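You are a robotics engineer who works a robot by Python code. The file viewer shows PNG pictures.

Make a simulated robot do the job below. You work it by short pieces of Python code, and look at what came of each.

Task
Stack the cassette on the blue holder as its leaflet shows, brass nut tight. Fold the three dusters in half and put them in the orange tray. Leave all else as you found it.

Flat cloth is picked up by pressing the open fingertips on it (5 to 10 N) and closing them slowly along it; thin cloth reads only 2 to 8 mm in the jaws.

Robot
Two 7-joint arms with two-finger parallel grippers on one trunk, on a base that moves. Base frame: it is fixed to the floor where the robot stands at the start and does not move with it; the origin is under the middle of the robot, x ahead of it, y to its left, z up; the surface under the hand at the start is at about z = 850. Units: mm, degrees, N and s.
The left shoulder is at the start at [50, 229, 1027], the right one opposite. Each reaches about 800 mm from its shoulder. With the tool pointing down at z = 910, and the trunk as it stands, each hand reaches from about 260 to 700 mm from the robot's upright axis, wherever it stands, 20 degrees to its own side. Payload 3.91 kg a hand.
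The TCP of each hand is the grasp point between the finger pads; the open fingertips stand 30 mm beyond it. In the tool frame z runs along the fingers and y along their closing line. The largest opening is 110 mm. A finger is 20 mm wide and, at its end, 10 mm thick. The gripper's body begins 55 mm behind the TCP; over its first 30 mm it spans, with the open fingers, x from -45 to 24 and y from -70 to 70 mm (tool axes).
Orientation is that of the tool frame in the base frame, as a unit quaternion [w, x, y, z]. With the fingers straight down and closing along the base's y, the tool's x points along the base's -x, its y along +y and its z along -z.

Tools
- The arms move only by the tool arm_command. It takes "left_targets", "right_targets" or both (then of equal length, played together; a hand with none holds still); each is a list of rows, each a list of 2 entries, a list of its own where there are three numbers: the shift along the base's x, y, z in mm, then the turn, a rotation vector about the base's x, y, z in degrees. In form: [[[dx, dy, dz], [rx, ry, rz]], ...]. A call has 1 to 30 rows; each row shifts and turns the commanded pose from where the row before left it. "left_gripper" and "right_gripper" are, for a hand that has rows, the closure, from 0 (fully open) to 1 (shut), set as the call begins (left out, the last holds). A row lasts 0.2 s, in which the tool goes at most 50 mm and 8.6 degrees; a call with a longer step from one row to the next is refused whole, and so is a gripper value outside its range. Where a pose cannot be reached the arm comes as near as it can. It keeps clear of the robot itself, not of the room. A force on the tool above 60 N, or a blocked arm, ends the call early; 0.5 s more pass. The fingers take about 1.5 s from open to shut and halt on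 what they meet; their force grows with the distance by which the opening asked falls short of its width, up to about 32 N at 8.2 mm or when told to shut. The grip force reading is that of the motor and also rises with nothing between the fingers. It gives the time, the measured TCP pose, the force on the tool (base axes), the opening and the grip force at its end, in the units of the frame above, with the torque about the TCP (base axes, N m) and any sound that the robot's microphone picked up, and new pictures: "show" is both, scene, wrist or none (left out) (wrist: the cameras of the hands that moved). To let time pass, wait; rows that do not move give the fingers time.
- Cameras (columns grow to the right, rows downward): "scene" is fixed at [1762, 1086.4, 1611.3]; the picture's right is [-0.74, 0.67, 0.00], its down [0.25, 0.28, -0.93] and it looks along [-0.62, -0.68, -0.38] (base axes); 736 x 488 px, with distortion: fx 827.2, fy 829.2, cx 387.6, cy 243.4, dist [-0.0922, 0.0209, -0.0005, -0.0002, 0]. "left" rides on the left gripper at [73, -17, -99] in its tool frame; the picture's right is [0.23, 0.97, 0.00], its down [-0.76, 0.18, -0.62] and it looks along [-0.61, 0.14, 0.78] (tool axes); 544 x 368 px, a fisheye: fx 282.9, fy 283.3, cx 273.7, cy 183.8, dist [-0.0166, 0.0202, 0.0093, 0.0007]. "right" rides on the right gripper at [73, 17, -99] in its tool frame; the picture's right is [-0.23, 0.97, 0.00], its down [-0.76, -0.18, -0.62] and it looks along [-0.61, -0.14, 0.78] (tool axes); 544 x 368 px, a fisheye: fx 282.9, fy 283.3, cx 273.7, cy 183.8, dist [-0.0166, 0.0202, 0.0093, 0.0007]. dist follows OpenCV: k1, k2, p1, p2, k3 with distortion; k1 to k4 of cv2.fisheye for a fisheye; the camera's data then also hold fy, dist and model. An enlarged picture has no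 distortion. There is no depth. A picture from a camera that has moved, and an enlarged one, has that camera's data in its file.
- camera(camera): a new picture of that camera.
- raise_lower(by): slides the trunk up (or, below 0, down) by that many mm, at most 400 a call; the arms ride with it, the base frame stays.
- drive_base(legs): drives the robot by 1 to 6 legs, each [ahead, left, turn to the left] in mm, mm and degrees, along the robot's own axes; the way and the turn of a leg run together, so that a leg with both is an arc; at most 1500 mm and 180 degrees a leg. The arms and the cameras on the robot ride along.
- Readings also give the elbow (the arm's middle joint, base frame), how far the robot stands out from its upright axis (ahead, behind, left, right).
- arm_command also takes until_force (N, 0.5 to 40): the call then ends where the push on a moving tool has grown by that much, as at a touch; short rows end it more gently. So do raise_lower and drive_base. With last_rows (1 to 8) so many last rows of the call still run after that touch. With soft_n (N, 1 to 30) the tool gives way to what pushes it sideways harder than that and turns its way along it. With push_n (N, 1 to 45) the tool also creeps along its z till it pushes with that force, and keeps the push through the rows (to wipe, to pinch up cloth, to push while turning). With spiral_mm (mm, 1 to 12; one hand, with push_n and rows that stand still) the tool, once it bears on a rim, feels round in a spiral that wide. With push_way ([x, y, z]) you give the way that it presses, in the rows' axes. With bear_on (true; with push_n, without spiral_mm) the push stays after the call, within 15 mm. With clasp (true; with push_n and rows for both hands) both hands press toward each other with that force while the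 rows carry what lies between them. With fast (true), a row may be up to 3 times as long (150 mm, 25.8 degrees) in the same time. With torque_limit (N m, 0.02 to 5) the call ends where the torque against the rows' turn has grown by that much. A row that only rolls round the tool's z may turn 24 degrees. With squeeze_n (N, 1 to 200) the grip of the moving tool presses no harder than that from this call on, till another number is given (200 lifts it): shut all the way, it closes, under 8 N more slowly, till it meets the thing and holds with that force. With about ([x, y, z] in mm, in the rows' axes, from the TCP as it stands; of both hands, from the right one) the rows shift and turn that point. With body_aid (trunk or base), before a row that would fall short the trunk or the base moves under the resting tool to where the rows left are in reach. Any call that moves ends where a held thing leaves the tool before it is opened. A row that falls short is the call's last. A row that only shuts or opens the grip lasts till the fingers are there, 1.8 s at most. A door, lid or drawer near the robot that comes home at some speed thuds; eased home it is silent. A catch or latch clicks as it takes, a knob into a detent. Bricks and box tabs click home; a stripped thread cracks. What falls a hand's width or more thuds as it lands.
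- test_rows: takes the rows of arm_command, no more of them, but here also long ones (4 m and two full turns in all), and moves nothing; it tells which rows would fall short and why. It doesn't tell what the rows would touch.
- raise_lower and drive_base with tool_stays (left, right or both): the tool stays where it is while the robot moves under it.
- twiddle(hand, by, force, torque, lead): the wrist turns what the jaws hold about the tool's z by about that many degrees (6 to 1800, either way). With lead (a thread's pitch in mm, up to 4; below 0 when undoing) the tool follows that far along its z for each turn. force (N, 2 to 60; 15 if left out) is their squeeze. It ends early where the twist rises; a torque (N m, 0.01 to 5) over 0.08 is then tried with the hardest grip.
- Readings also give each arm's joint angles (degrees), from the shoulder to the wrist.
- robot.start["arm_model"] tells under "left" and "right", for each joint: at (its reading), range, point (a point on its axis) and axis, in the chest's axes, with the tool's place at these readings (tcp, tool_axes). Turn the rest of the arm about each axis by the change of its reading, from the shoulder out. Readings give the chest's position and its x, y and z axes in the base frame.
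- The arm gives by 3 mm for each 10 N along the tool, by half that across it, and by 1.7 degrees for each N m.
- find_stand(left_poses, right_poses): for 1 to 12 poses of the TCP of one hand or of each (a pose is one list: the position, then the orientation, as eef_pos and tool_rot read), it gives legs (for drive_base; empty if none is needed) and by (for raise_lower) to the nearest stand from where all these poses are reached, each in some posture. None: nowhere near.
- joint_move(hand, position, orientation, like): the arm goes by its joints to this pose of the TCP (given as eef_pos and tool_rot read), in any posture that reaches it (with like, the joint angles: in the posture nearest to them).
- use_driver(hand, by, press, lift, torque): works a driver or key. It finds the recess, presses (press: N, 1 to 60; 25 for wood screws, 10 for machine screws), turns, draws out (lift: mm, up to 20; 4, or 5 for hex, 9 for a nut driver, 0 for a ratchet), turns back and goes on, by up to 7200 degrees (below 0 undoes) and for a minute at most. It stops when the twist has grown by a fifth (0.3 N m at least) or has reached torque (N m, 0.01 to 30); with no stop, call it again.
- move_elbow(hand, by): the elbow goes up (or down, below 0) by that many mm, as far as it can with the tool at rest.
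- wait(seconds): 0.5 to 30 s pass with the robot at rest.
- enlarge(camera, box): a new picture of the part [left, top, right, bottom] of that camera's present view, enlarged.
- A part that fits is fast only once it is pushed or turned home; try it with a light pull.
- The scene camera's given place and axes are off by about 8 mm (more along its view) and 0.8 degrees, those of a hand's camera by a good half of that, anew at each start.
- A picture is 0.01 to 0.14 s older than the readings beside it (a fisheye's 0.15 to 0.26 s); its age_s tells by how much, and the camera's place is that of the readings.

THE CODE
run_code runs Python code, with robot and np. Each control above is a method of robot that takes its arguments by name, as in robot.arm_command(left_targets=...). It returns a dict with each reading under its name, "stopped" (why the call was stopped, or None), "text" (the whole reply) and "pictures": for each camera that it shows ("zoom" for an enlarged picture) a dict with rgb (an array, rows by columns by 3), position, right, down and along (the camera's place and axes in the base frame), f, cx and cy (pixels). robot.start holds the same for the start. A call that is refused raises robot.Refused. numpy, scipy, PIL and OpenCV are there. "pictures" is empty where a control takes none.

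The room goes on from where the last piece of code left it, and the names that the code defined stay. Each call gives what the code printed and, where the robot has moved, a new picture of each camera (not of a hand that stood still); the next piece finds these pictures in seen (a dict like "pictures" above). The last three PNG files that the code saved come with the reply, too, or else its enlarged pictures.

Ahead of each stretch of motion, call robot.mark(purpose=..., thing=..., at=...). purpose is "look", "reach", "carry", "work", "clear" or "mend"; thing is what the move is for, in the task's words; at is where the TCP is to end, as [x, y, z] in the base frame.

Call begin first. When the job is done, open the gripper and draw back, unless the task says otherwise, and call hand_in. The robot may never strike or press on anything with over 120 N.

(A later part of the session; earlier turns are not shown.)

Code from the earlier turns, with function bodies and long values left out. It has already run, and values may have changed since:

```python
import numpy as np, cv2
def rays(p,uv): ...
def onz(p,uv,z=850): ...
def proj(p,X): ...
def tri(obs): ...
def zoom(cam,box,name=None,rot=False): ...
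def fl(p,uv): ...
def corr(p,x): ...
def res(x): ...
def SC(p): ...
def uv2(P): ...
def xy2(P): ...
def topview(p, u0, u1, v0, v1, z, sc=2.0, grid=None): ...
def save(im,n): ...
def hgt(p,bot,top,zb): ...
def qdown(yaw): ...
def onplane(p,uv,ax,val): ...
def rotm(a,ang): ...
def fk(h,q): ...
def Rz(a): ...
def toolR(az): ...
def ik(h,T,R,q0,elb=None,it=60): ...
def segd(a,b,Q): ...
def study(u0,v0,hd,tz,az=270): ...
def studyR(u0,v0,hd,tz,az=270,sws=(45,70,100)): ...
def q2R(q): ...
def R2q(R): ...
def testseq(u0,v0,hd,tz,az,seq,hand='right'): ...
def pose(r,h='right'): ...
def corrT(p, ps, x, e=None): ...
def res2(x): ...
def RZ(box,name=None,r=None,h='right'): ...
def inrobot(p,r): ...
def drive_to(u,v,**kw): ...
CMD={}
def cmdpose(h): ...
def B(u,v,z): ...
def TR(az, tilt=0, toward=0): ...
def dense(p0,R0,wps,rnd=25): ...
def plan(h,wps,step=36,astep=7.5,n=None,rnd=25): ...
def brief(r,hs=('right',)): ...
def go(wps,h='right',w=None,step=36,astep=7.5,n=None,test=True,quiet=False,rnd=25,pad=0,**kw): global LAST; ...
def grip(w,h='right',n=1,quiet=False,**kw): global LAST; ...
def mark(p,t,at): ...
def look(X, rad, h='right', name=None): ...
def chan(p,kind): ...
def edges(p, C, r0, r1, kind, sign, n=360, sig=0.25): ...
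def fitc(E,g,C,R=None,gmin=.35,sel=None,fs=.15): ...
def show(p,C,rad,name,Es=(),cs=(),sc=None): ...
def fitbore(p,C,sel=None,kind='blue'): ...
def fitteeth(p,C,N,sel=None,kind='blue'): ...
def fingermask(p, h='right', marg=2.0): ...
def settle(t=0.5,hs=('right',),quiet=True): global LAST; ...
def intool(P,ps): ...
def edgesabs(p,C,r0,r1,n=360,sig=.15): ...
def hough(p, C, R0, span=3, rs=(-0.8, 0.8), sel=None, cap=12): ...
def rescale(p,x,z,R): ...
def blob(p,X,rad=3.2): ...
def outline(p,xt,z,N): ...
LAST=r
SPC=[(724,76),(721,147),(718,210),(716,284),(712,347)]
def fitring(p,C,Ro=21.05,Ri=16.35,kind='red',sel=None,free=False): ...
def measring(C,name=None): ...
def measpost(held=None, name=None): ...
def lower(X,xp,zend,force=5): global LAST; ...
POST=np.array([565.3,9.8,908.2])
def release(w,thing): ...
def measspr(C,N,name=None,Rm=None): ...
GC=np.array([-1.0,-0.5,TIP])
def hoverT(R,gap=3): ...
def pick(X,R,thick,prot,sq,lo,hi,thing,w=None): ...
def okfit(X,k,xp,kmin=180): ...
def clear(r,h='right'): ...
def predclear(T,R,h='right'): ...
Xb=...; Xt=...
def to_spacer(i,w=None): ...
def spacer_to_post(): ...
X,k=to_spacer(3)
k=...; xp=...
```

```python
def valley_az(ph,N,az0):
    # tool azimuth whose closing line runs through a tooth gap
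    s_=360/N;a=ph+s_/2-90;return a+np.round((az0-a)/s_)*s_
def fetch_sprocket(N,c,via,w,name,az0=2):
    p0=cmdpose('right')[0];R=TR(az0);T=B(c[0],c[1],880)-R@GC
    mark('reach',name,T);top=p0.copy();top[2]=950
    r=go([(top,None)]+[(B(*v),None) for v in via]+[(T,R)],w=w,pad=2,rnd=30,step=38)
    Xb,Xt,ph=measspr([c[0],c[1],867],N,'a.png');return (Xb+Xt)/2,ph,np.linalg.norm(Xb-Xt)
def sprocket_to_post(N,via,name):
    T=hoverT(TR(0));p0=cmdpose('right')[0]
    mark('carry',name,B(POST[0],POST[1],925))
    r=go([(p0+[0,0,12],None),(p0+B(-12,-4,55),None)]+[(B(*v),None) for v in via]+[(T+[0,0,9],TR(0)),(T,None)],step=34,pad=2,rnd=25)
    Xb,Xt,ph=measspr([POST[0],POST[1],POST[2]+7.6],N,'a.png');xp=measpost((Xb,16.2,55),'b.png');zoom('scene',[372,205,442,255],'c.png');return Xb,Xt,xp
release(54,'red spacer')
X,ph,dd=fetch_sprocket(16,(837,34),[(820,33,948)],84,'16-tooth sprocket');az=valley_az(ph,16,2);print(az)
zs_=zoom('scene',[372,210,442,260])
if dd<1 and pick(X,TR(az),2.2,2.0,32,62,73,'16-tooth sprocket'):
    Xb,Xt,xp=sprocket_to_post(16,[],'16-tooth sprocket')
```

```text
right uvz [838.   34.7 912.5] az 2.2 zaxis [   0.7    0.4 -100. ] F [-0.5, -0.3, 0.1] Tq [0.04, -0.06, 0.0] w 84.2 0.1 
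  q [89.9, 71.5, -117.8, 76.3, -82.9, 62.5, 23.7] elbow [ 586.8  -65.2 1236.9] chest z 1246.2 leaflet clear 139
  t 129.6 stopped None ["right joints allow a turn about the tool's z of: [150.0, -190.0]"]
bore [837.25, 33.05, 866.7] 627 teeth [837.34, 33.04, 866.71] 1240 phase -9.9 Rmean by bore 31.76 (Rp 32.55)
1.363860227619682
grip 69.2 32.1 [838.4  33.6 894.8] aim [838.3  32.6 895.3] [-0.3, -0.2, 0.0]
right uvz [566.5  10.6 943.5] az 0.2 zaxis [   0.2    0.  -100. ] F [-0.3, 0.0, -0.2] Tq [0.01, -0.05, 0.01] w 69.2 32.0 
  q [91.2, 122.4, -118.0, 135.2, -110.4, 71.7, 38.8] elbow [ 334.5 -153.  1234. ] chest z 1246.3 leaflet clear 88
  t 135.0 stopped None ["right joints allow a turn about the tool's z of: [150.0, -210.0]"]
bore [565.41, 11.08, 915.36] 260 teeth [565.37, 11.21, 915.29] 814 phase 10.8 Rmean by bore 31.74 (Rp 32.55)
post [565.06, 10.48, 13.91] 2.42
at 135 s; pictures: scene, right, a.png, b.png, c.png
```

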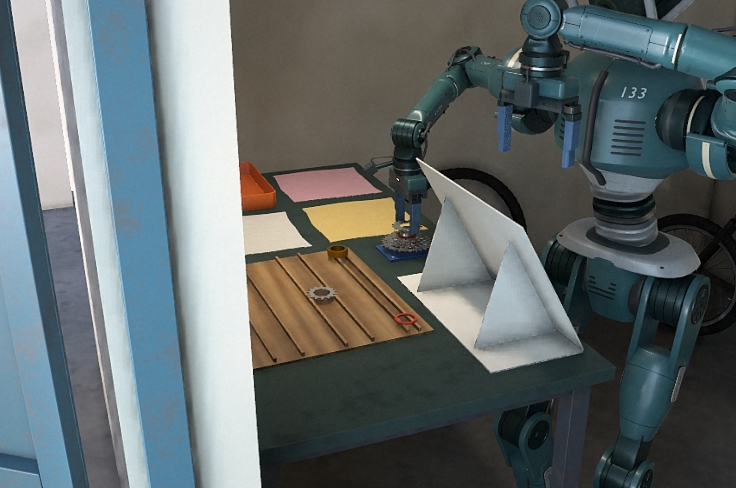

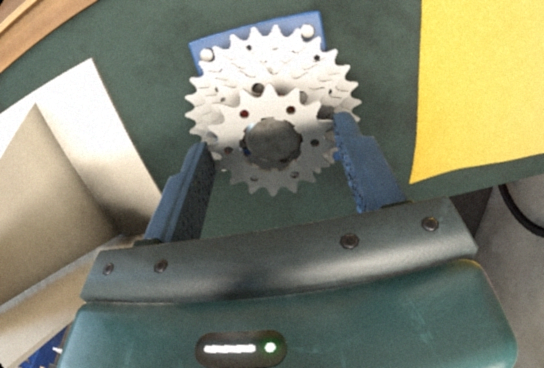

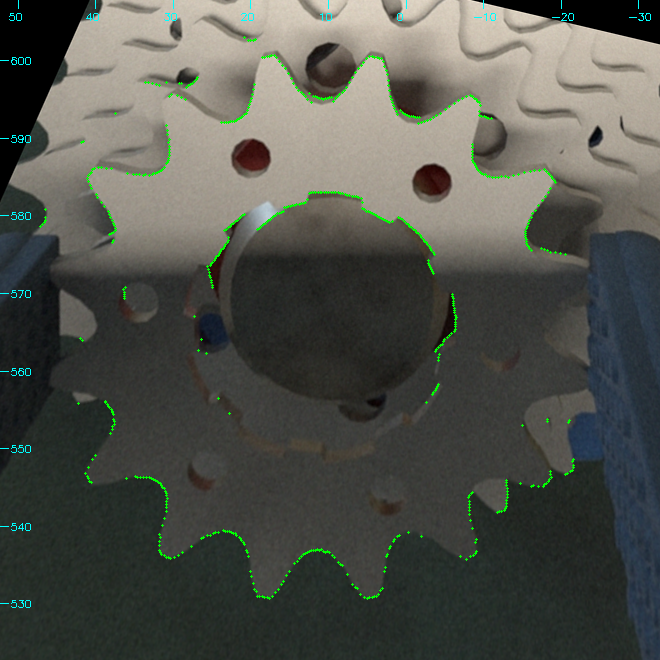

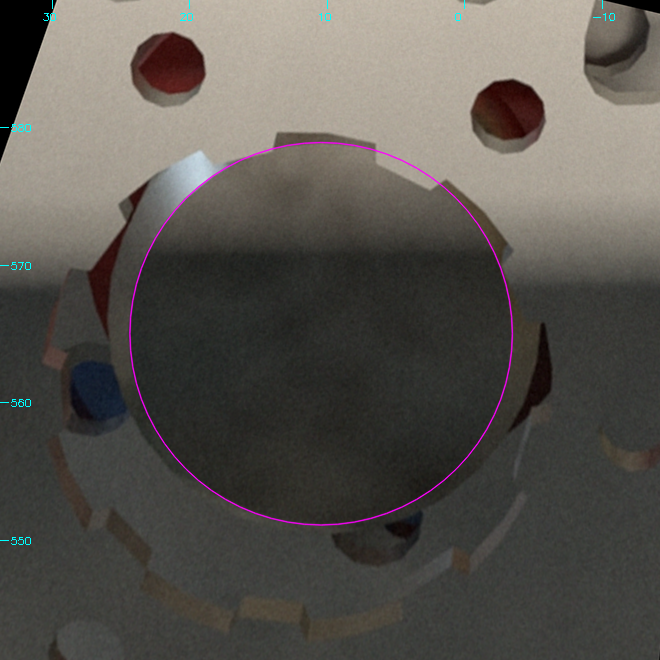

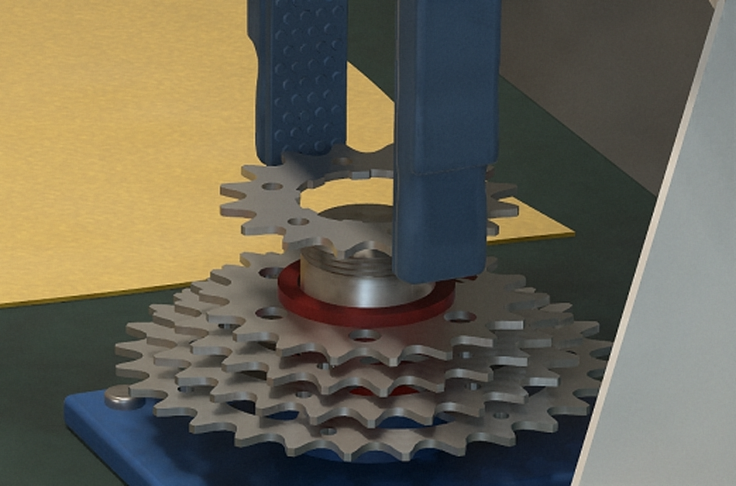

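```python
r=lower([565.1,11.15],xp,923.0)
zoom('scene',[372,210,442,260],'b.png')
```

```text
right uvz [567.   10.  923.3] az 0.2 zaxis [   0.4    0.1 -100. ] F [-0.8, -0.3, 2.5] Tq [-0.01, -0.07, 0.0] w 69.2 32.1 
  q [90.6, 120.3, -122.2, 133.1, -113.2, 67.6, 40.2] elbow [ 345.6 -154.2 1234. ] chest z 1246.4 leaflet clear 87
  t 137.5 stopped None ["right joints allow a turn about the tool's z of: [150.0, -220.0]"]
at 138 s; pictures: scene, right, b.png
```

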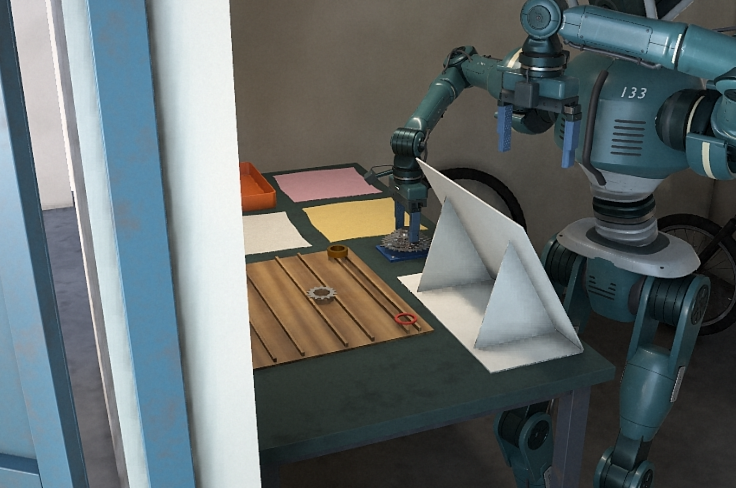

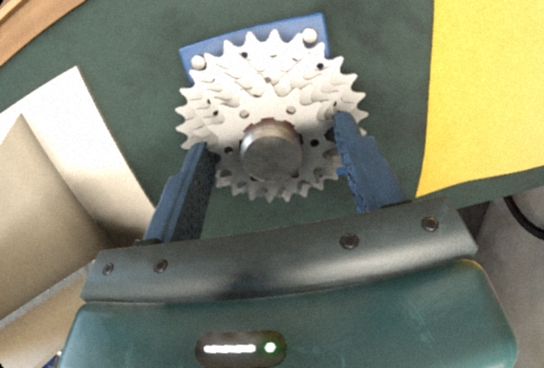

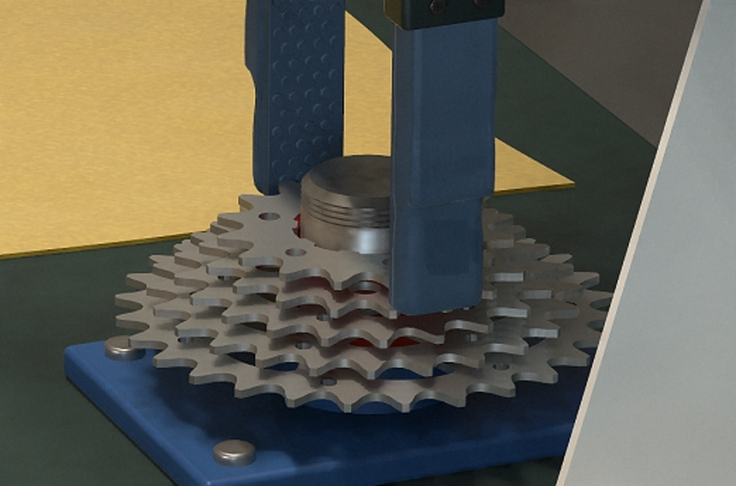

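```python
release(80,'16-tooth sprocket')
X,k=to_spacer(4)
if k>250 and clear(LAST)>20 and pick(X,TR(92),3.1,1.0,20,37,43,'red spacer',w=54):
    print('clear',clear(LAST))
    Xs,k,xp=spacer_to_post()
    if okfit(Xs,k,xp):
        r=lower(Xs+[.4,0,0],xp,928.2)
        zoom('scene',[372,210,442,260],'a.png')
```

```text
right uvz [712.5 346.  910.3] az 91.9 zaxis [  -0.2    0.1 -100. ] F [-0.7, -0.1, 0.3] Tq [0.02, -0.09, -0.01] w 80.2 0.1 
  q [86.3, 41.3, -112.3, 100.9, -97.9, 66.2, -7.3] elbow [ 667.6   74.8 1223. ] chest z 1246.6 leaflet clear 53
  t 142.4 stopped None ["right joints allow a turn about the tool's z of: [180.0, -160.0]"]
ring [711.53, 343.58, 866.96] 372
grip 41.1 17.9 [712.7 345.5 894.5] aim [712.  344.6 895.7] [-0.7, 0.0, 0.3]
clear 48.59927993830004
right uvz [566.7  10.1 943.2] az -0.0 zaxis [   0.2    0.2 -100. ] F [-0.4, 0.1, 0.0] Tq [-0.02, -0.06, 0.0] w 41.1 18.2 
  q [92.1, 122.6, -118.9, 134.8, -110.6, 71.8, 38.6] elbow [ 334.6 -152.7 1233. ] chest z 1247.9 leaflet clear 90
  t 148.7 stopped None ["right joints allow a turn about the tool's z of: [150.0, -210.0]"]
ring [564.51, 10.51, 916.86] 286
post [565.22, 10.2, 13.87] 2.74
right uvz [567.9   9.8 928.1] az 0.1 zaxis [   0.2    0.2 -100. ] F [-0.6, -0.4, 2.7] Tq [0.02, -0.07, 0.01] w 41.1 17.7 
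  q [91.8, 120.9, -122.0, 133.2, -112.6, 68.8, 39.6] elbow [ 342.  -153.2 1233.1] chest z 1247.9 leaflet clear 88
  t 151.0 stopped None ["right joints allow a turn about the tool's z of: [150.0, -220.0]"]
at 151 s; pictures: scene, right, b.png, c.png, a.png
```

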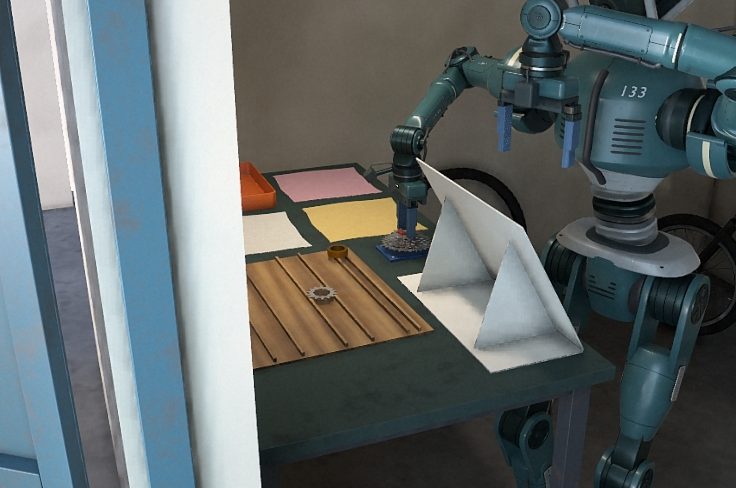

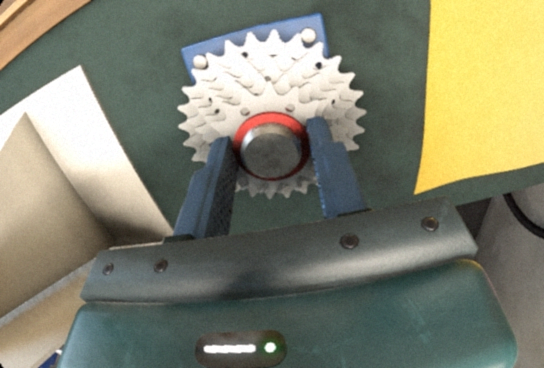

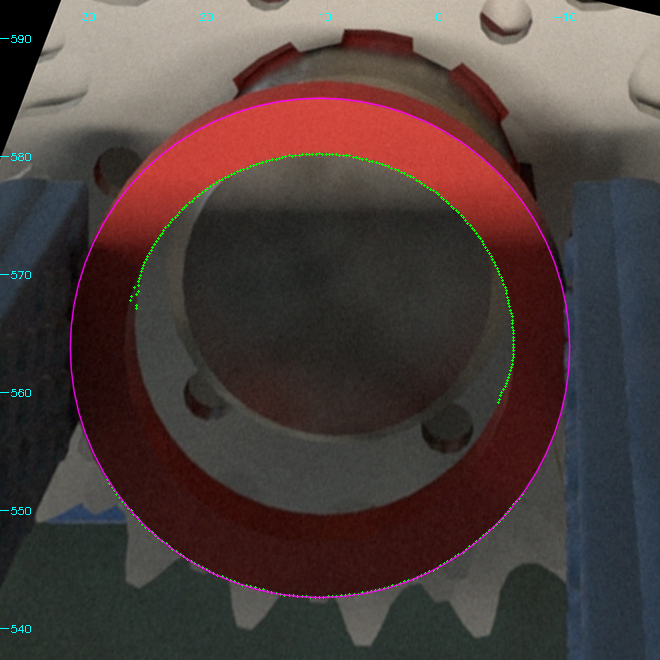

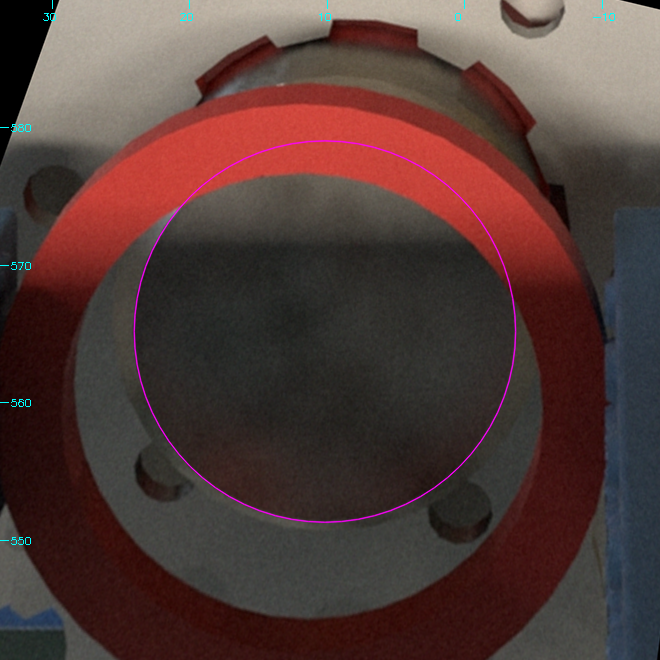

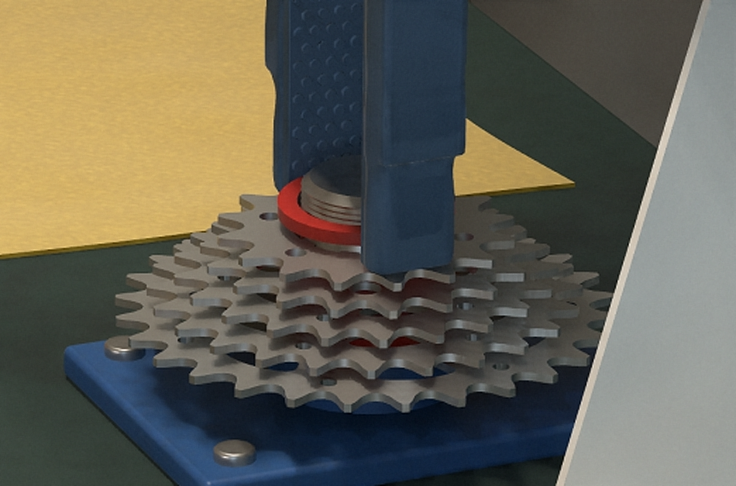

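```python
release(54,'red spacer')
X,ph,dd=fetch_sprocket(14,(826,178),[(730,50,954),(818,165,940)],74,'14-tooth sprocket',az0=-5);az=valley_az(ph,14,2);print(az)
zs_=zoom('scene',[380,215,436,255],'b.png')
```

```text
right uvz [827.5 178.5 911.4] az -5.1 zaxis [   0.    0. -100.] F [-0.5, -0.3, 0.1] Tq [0.03, -0.06, 0.0] w 73.8 0.1 
  q [89.2, 57.8, -116.3, 83.5, -87.1, 63.2, 53.0] elbow [ 632.4   -7.  1236. ] chest z 1247.1 leaflet clear 101
  t 154.3 stopped None ["right joints allow a turn about the tool's z of: [120.0, -220.0]"]
bore [826.3, 177.35, 866.97] 664 teeth [826.2, 177.4, 866.7] 1285 phase -3.0 Rmean by bore 27.69 (Rp 28.54)
-2.9776800532598457
at 154 s; pictures: scene, right, a.png, b.png
```

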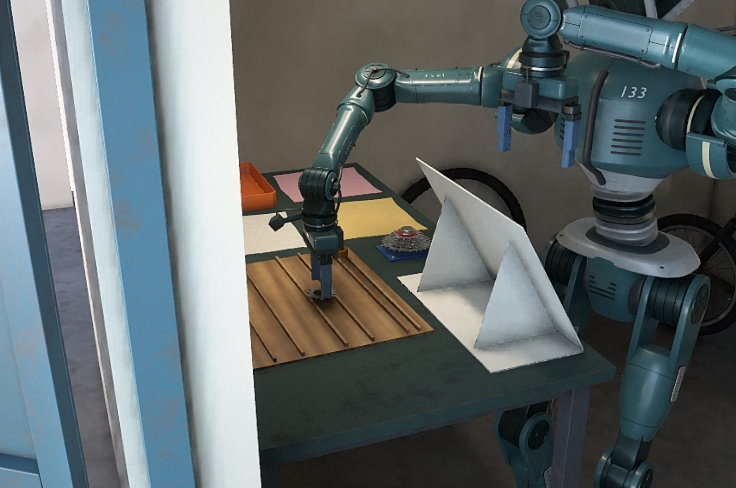

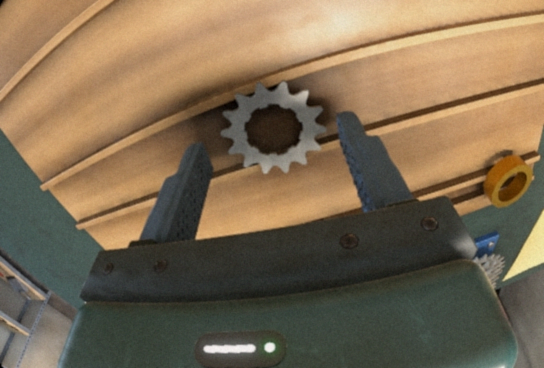

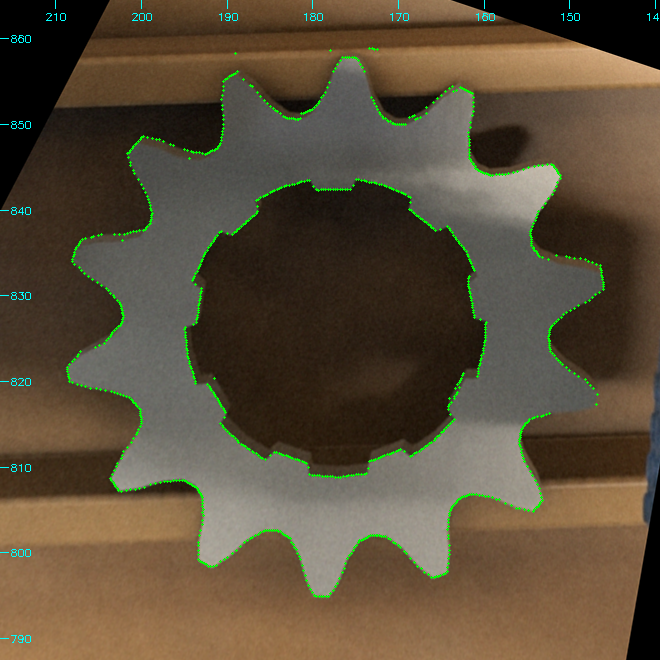

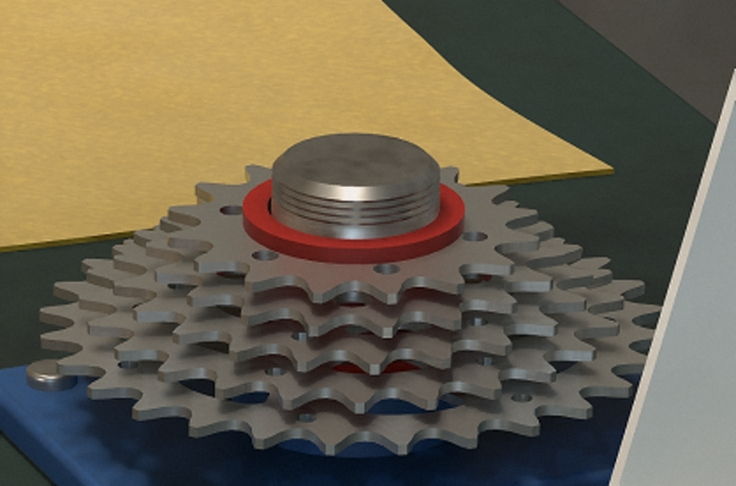

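```python
pN0=look(B(728,-3,875),36);imN=show(pN0,np.array([728,-3,879.]),36,None)
if dd<1 and pick(X,TR(az),2.1,1.6,32,55,65,'14-tooth sprocket'):
    Xb,Xt,xp=sprocket_to_post(14,[(725,50,956)],'14-tooth sprocket')
    Xm=(Xb+Xt)/2
    if np.linalg.norm(Xb-Xt)<.8 and okfit(Xm,999,xp):
        r=lower(Xm-[.2,0,0],xp,928.2)
        zoom('scene',[372,210,442,260],'c.png')
    save(imN,'b.png')
```

```text
grip 60.3 32.5 [827.1 177.8 894.9] aim [827.2 176.8 895.9] [-0.7, -0.2, 0.1]
right uvz [565.5   9.8 943. ] az -0.0 zaxis [   0.8    0.1 -100. ] F [-0.7, -0.1, 0.0] Tq [0.01, -0.1, -0.01] w 60.2 31.7 
  q [93.7, 123.7, -119.8, 135.1, -111.2, 72.7, 38.1] elbow [ 328.8 -151.7 1227.1] chest z 1247.4 leaflet clear 91
  t 159.8 stopped None ["right joints allow a turn about the tool's z of: [150.0, -210.0]"]
bore [563.88, 10.07, 914.54] 266 teeth [564.28, 10.0, 915.42] 623 phase 0.8 Rmean by bore 27.93 (Rp 28.54)
post [564.86, 10.16, 13.87] 2.39
at 160 s; pictures: scene, right, a.png, c.png, b.png
```

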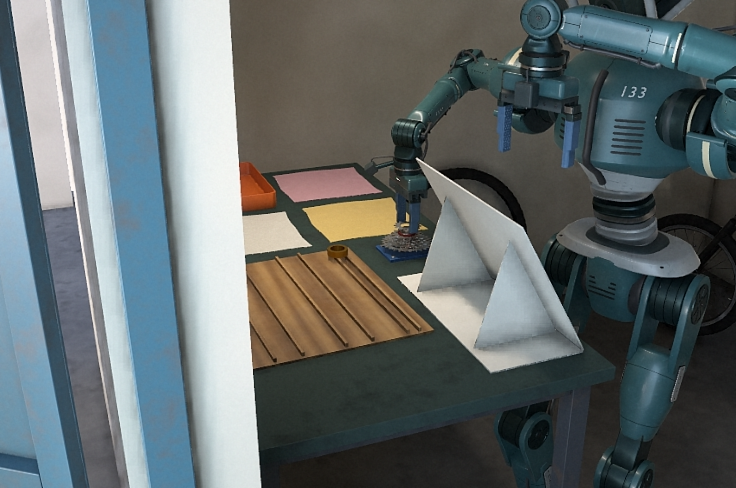

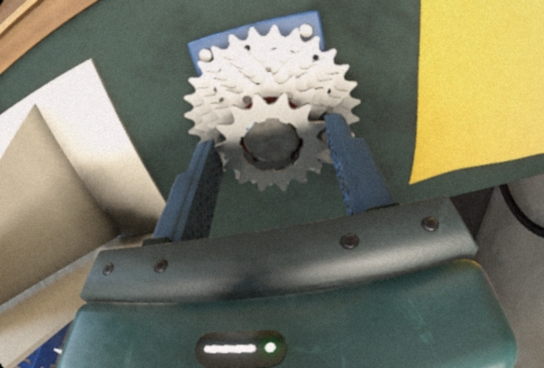

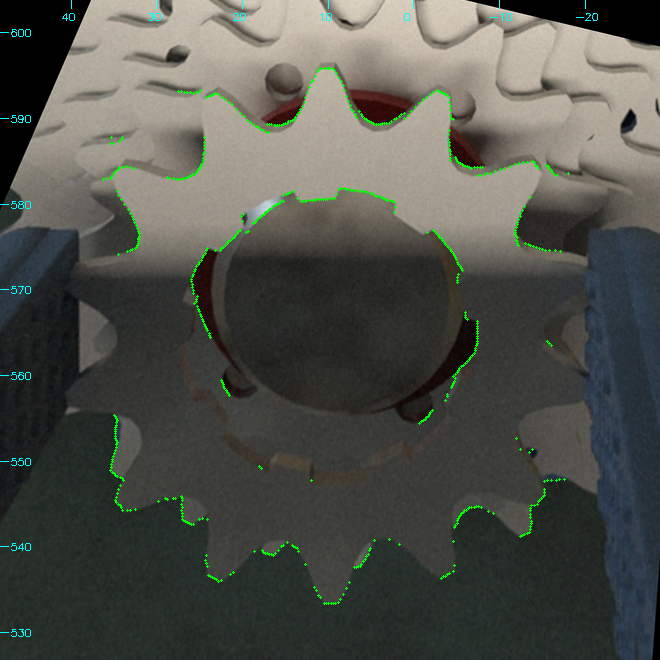

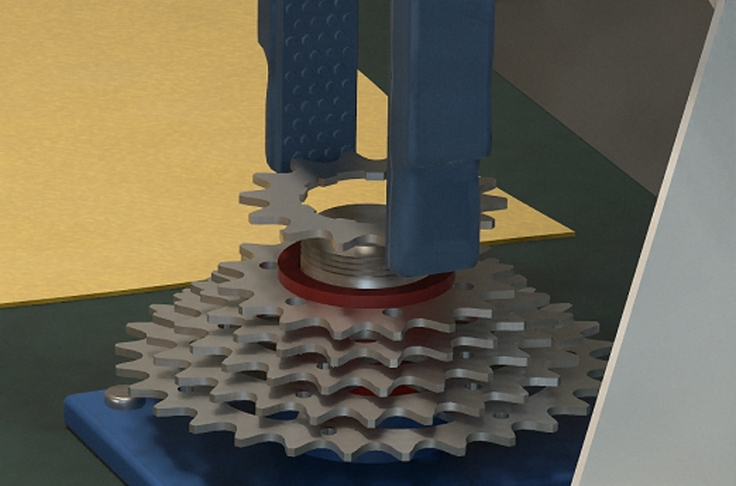

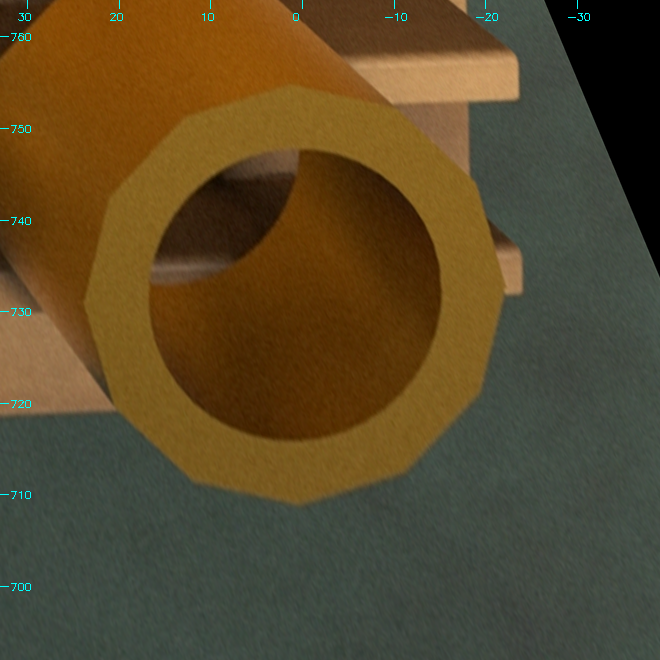

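```python
r=lower([563.95,10.05],xp,928.0)
zoom('scene',[372,210,442,260],'c.png')
```

```text
right uvz [567.3  10.2 928.2] az -0.0 zaxis [   0.8    0.1 -100. ] F [-1.0, -0.1, 2.8] Tq [-0.04, -0.07, -0.01] w 60.2 31.6 
  q [93.4, 121.7, -122.9, 133.5, -113.2, 69.7, 39.4] elbow [ 338.5 -152.3 1227.9] chest z 1247.5 leaflet clear 88
  t 162.1 stopped None ["right joints allow a turn about the tool's z of: [150.0, -220.0]"]
at 162 s; pictures: scene, right, c.png
```

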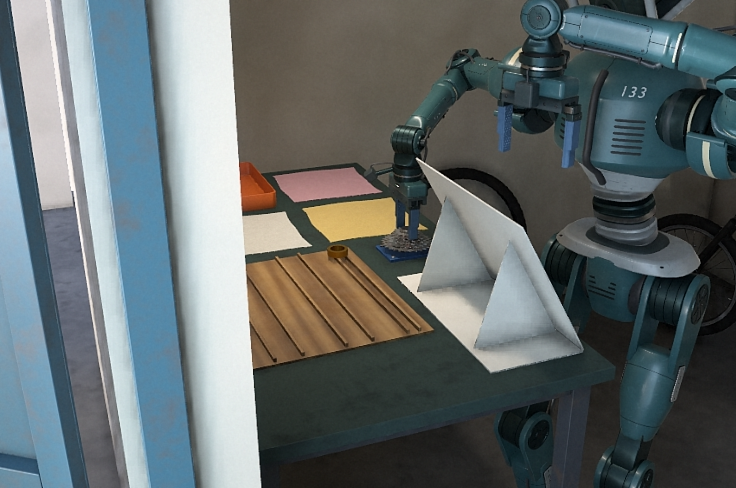

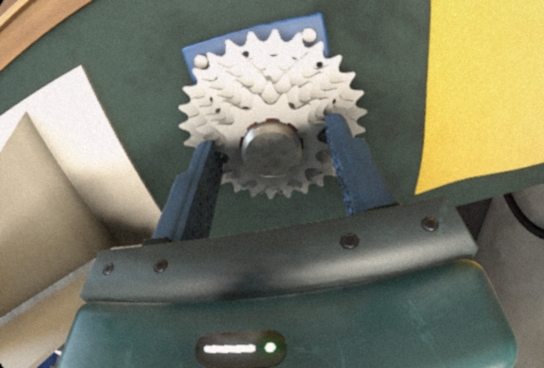

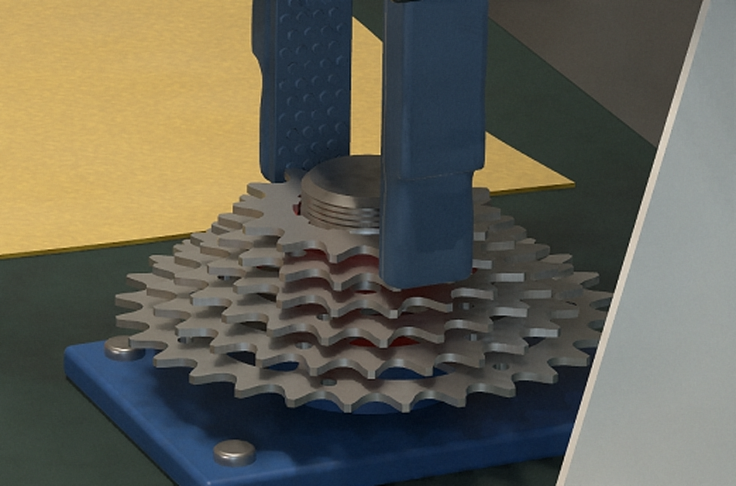

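```python
release(70,'14-tooth sprocket')
p0=cmdpose('right')[0];R=TR(16);T=B(730,-1.5,889)-R@GC
mark('reach','brass nut',T);top=p0.copy();top[2]=950
r=go([(top,None),(B(722,-1,948),R),(T,None)],pad=2,rnd=25,step=34)
C=np.array([730,-1.5,878.5]);pN=look(xy2(C),34)
xn,s_=hough(pN,C,16.2,4,(-.8,.8),fingermask(pN));print(np.round(xn,2).tolist(),s_)
show(pN,C,32,'a.png',[],[xn])
zn=SC(zoom('scene',[380,215,436,255],'b.png'))
```

```text
right uvz [731.1  -1.5 921.2] az 15.9 zaxis [   0.1    0.4 -100. ] F [-0.7, -0.1, 0.0] Tq [0.02, -0.1, 0.0] w 70.2 0.0 
  q [93.5, 93.2, -118.6, 101.2, -95.2, 65.2, 16.1] elbow [ 490.1 -130.1 1237.2] chest z 1247.0 leaflet clear 142
  t 164.8 stopped None ["right joints allow a turn about the tool's z of: [150.0, -180.0]"]
[729.48, -2.46, 16.32] 2.498551326883897
at 165 s; pictures: scene, right, a.png, b.png
```

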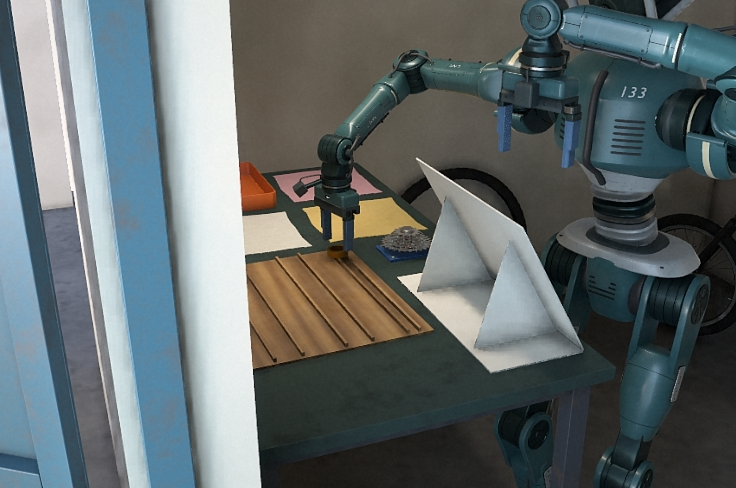

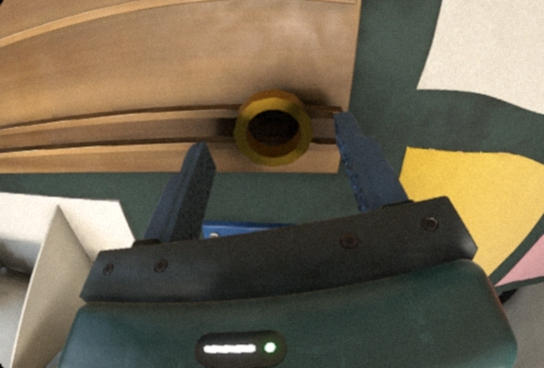

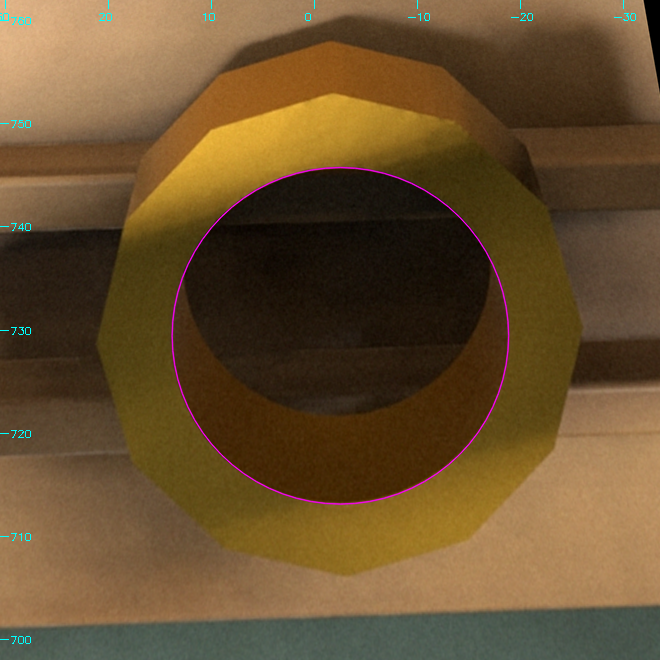

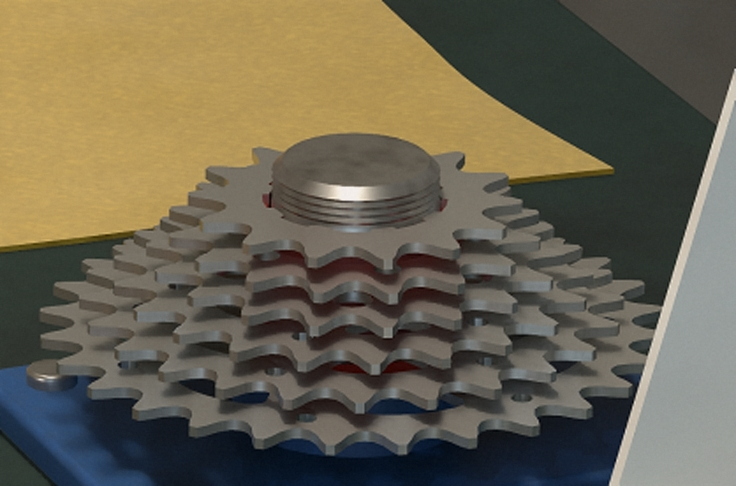

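```python
if pick([729.5,-2.45,878.5],TR(16.5),14.8,-3.5,32,41,48,'brass nut'):
    R=TR(0);T=B(POST[0],POST[1]+.3,POST[2]+4+3.5)-R@GC;p0=cmdpose('right')[0]
    mark('carry','brass nut',B(POST[0],POST[1],943))
    r=go([(p0+[0,0,12],None),(p0+B(-12,1,55),None),(T+[0,0,8],R),(T,None)],step=30,pad=2,rnd=22)
    C=np.array([POST[0],POST[1],POST[2]+4+14.8]);pN=look(xy2(C),34)
    xn,s_=hough(pN,C,16.3,3,(-.5,.5),fingermask(pN));Xn=rescale(pN,xn,C[2],16.32);print(np.round(xn,2).tolist(),s_,Xn)
    show(pN,C,32,'a.png',[],[xn]);show(pN,POST,30,'b.png',[],[[565.2,10.3,13.85]])
    zoom('scene',[372,205,442,255],'c.png')
```

```text
grip 44.9 31.8 [731.2  -2.  899.2] aim [730.6  -2.6 900. ] [-1.0, -0.2, 0.2]
right uvz [565.9  10.  947.8] az -0.0 zaxis [   0.3    0.5 -100. ] F [-0.6, 0.0, -1.2] Tq [0.01, -0.09, 0.0] w 44.9 31.9 
  q [89.6, 122.9, -116.0, 135.5, -109.2, 71.4, 38.6] elbow [ 332.3 -152.8 1237.9] chest z 1245.9 leaflet clear 91
  t 169.6 stopped None ["right joints allow a turn about the tool's z of: [140.0, -210.0]"]
[564.46, 10.36, 16.36] 1.7242741866089824 [564.6  10.3 927.3]
at 170 s; pictures: scene, right, a.png, b.png, c.png
```

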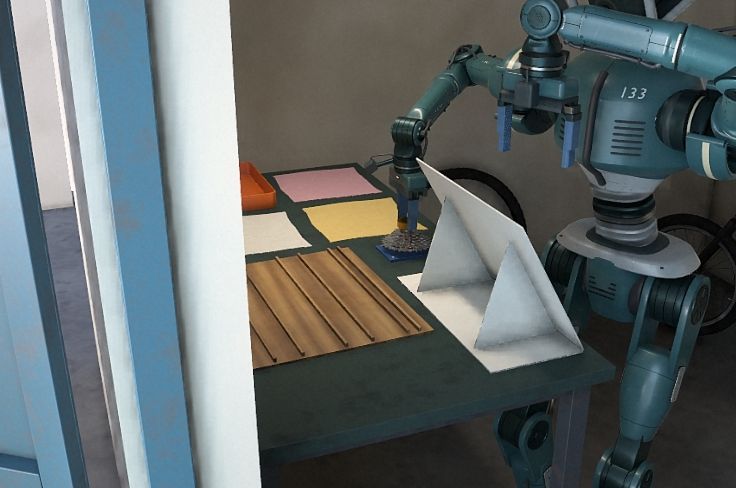

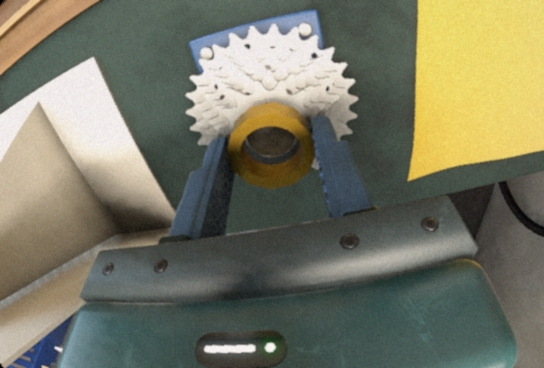

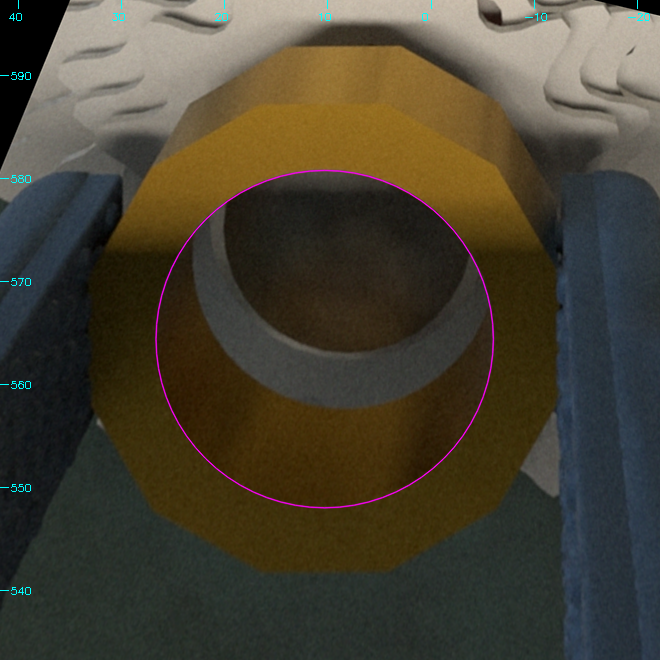

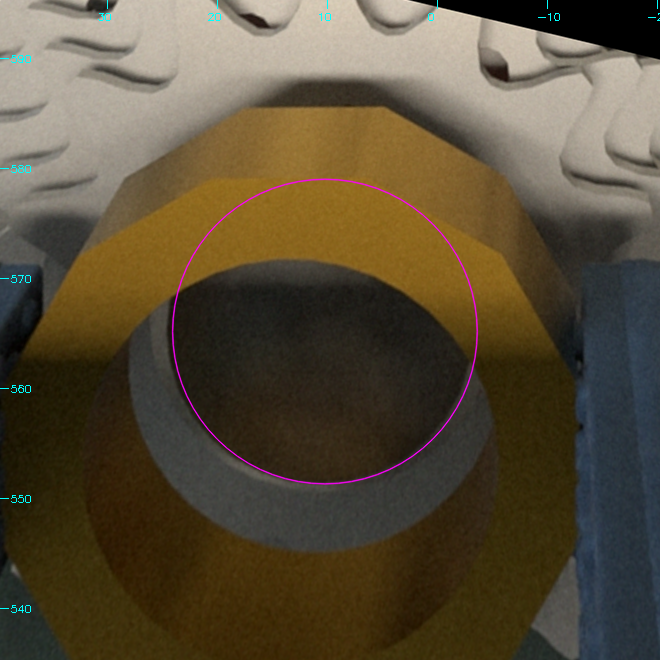

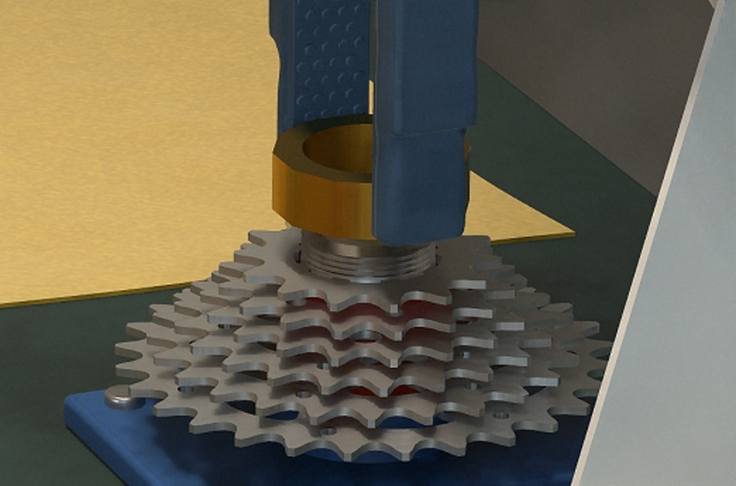

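```python
d=B(0.7,0.3,0)
rows=[[[float(d[0]),float(d[1]),-0.8],[0,0,0]],[[0,0,-1.5],[0,0,0]]]+[[[0,0,-1.0],[0,0,0]]]*10
r=robot.arm_command(right_targets=rows,until_force=5);LAST=r;CMD.pop('right',None);brief(r)
zoom('scene',[372,205,442,255],'c.png')
```

```text
right uvz [567.4  10.2 941.2] az 0.1 zaxis [   0.6    0.3 -100. ] F [-0.5, -1.3, -0.4] Tq [-0.06, -0.11, -0.01] w 44.9 31.4 
  q [89.4, 121.9, -117.3, 134.9, -110.2, 70.1, 39.2] elbow [ 337.8 -153.  1238. ] chest z 1245.9 leaflet clear 89
  t 171.7 stopped stopped in row 8 (right hand): the force on the tool changed by as much as was asked; the commanded pose now lies on the row's line, as far along as the tool got ["right joints allow a turn about the tool's z of: [150.0, -220.0]", "stopped in row 8 (right hand): the force on the tool changed by as much as was asked; the commanded pose now lies on the row's line, as far along as the tool got"]
at 172 s; pictures: scene, right, c.png
```

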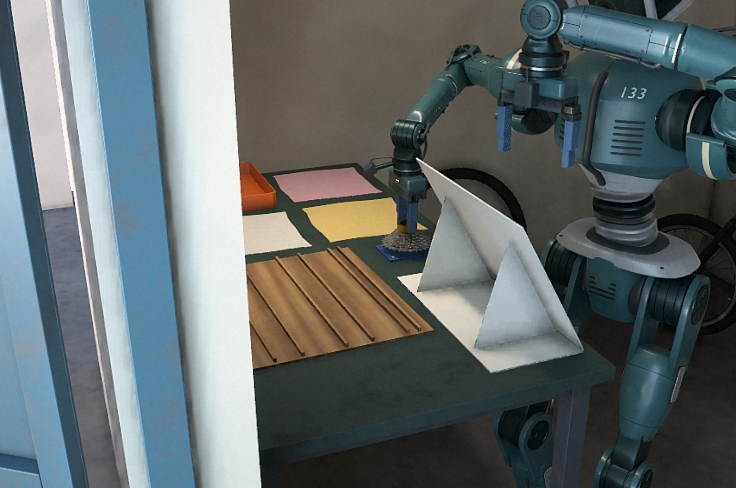

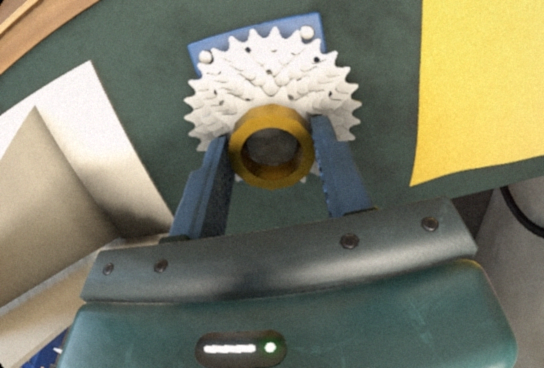

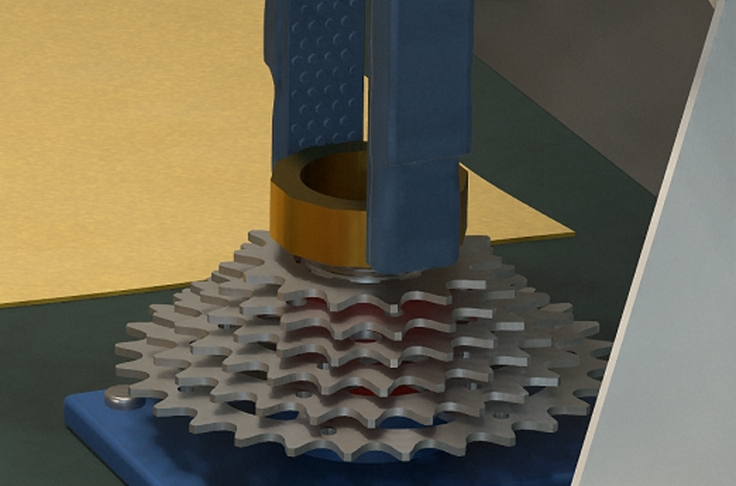

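```python
mark('work','brass nut',pose(LAST)[0]-[0,0,5])
zax=pose(LAST)[1][:,2]
rows=[[[0,0,0],[float(x) for x in zax*a]] for a in (8,14,18,20,20,20,15,5)]
r=robot.arm_command(right_targets=rows,push_n=5,torque_limit=0.4);LAST=r;brief(r)
zoom('scene',[372,205,442,255],'c.png')
```

```text
right uvz [565.6   9.  940.7] az -119.9 zaxis [   0.4    0.1 -100. ] F [-6.3, -2.9, 4.1] Tq [-0.02, -0.26, 0.02] w 44.9 32.2 
  q [96.5, 124.4, -121.4, 134.9, -111.7, 74.3, 157.3] elbow [ 325.2 -151.  1217. ] chest z 1245.9 leaflet clear 91
  t 173.6 stopped None ["right joints allow a turn about the tool's z of: [30.0, -340.0]"]
at 174 s; pictures: scene, right, c.png
```

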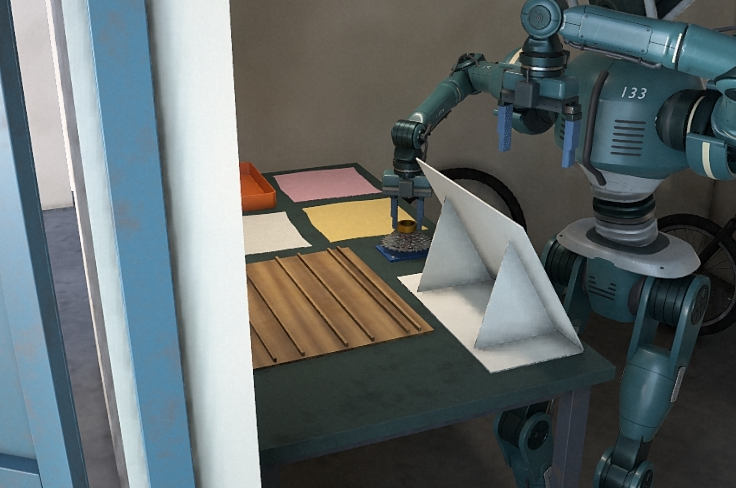

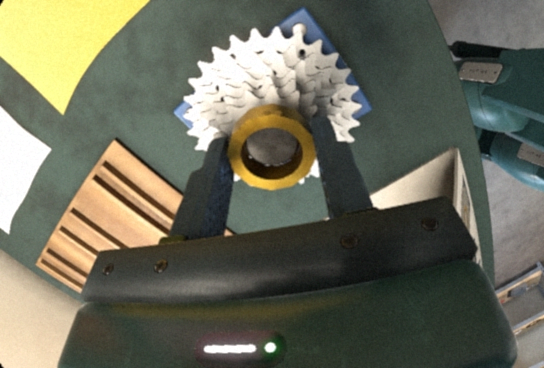

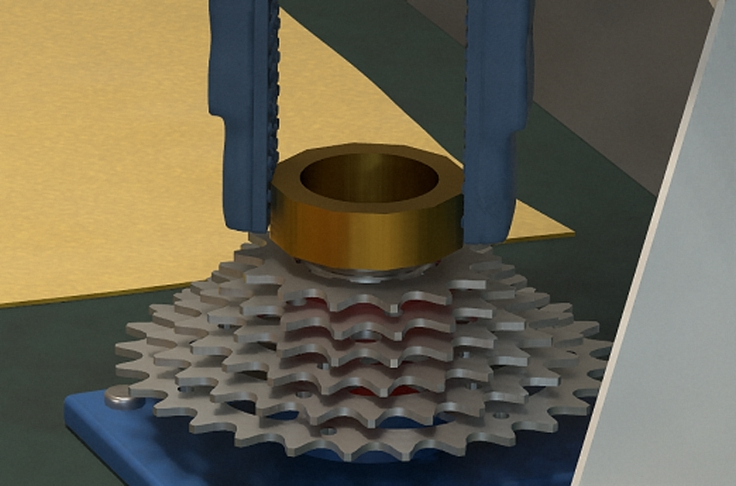

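```python
sN1=zoom('scene',[385,212,429,244])
d=B(-0.8,-0.1,0)
r=robot.arm_command(right_targets=[[[float(d[0]),float(d[1]),0],[0,0,0]]]);LAST=r;brief(r)
r=robot.twiddle(hand='right',by=720,force=20,lead=1.5);LAST=r;brief(r)
sN2=zoom('scene',[385,212,429,244]);save(np.hstack([sN1['rgb'],sN2['rgb']]),'a.png')
```

```text
right uvz [565.6   9.1 940.7] az -120.0 zaxis [   0.4    0.1 -100. ] F [-4.1, -4.8, 4.2] Tq [0.05, -0.14, 0.03] w 44.9 31.3 
  q [96.5, 124.4, -121.4, 135.0, -111.7, 74.3, 157.4] elbow [ 325.2 -151.  1217. ] chest z 1245.9 leaflet clear 90
  t 174.0 stopped None ["right joints allow a turn about the tool's z of: [30.0, -340.0]"]
right uvz [566.   10.7 938.2] az -120.0 zaxis [   0.4   -1.5 -100. ] F [-0.6, -0.2, 0.1] Tq [0.02, -0.09, 0.0] w 68.1 0.1 
  q [48.1, 115.9, -90.8, 135.2, -108.1, 50.9, 168.8] elbow [ 400.  -142.8 1324. ] chest z 1245.8 leaflet clear 86
  t 206.4 stopped None ['fingers rolled: 720.0', 'strokes: 5']
at 206 s; pictures: scene, right, a.png
```

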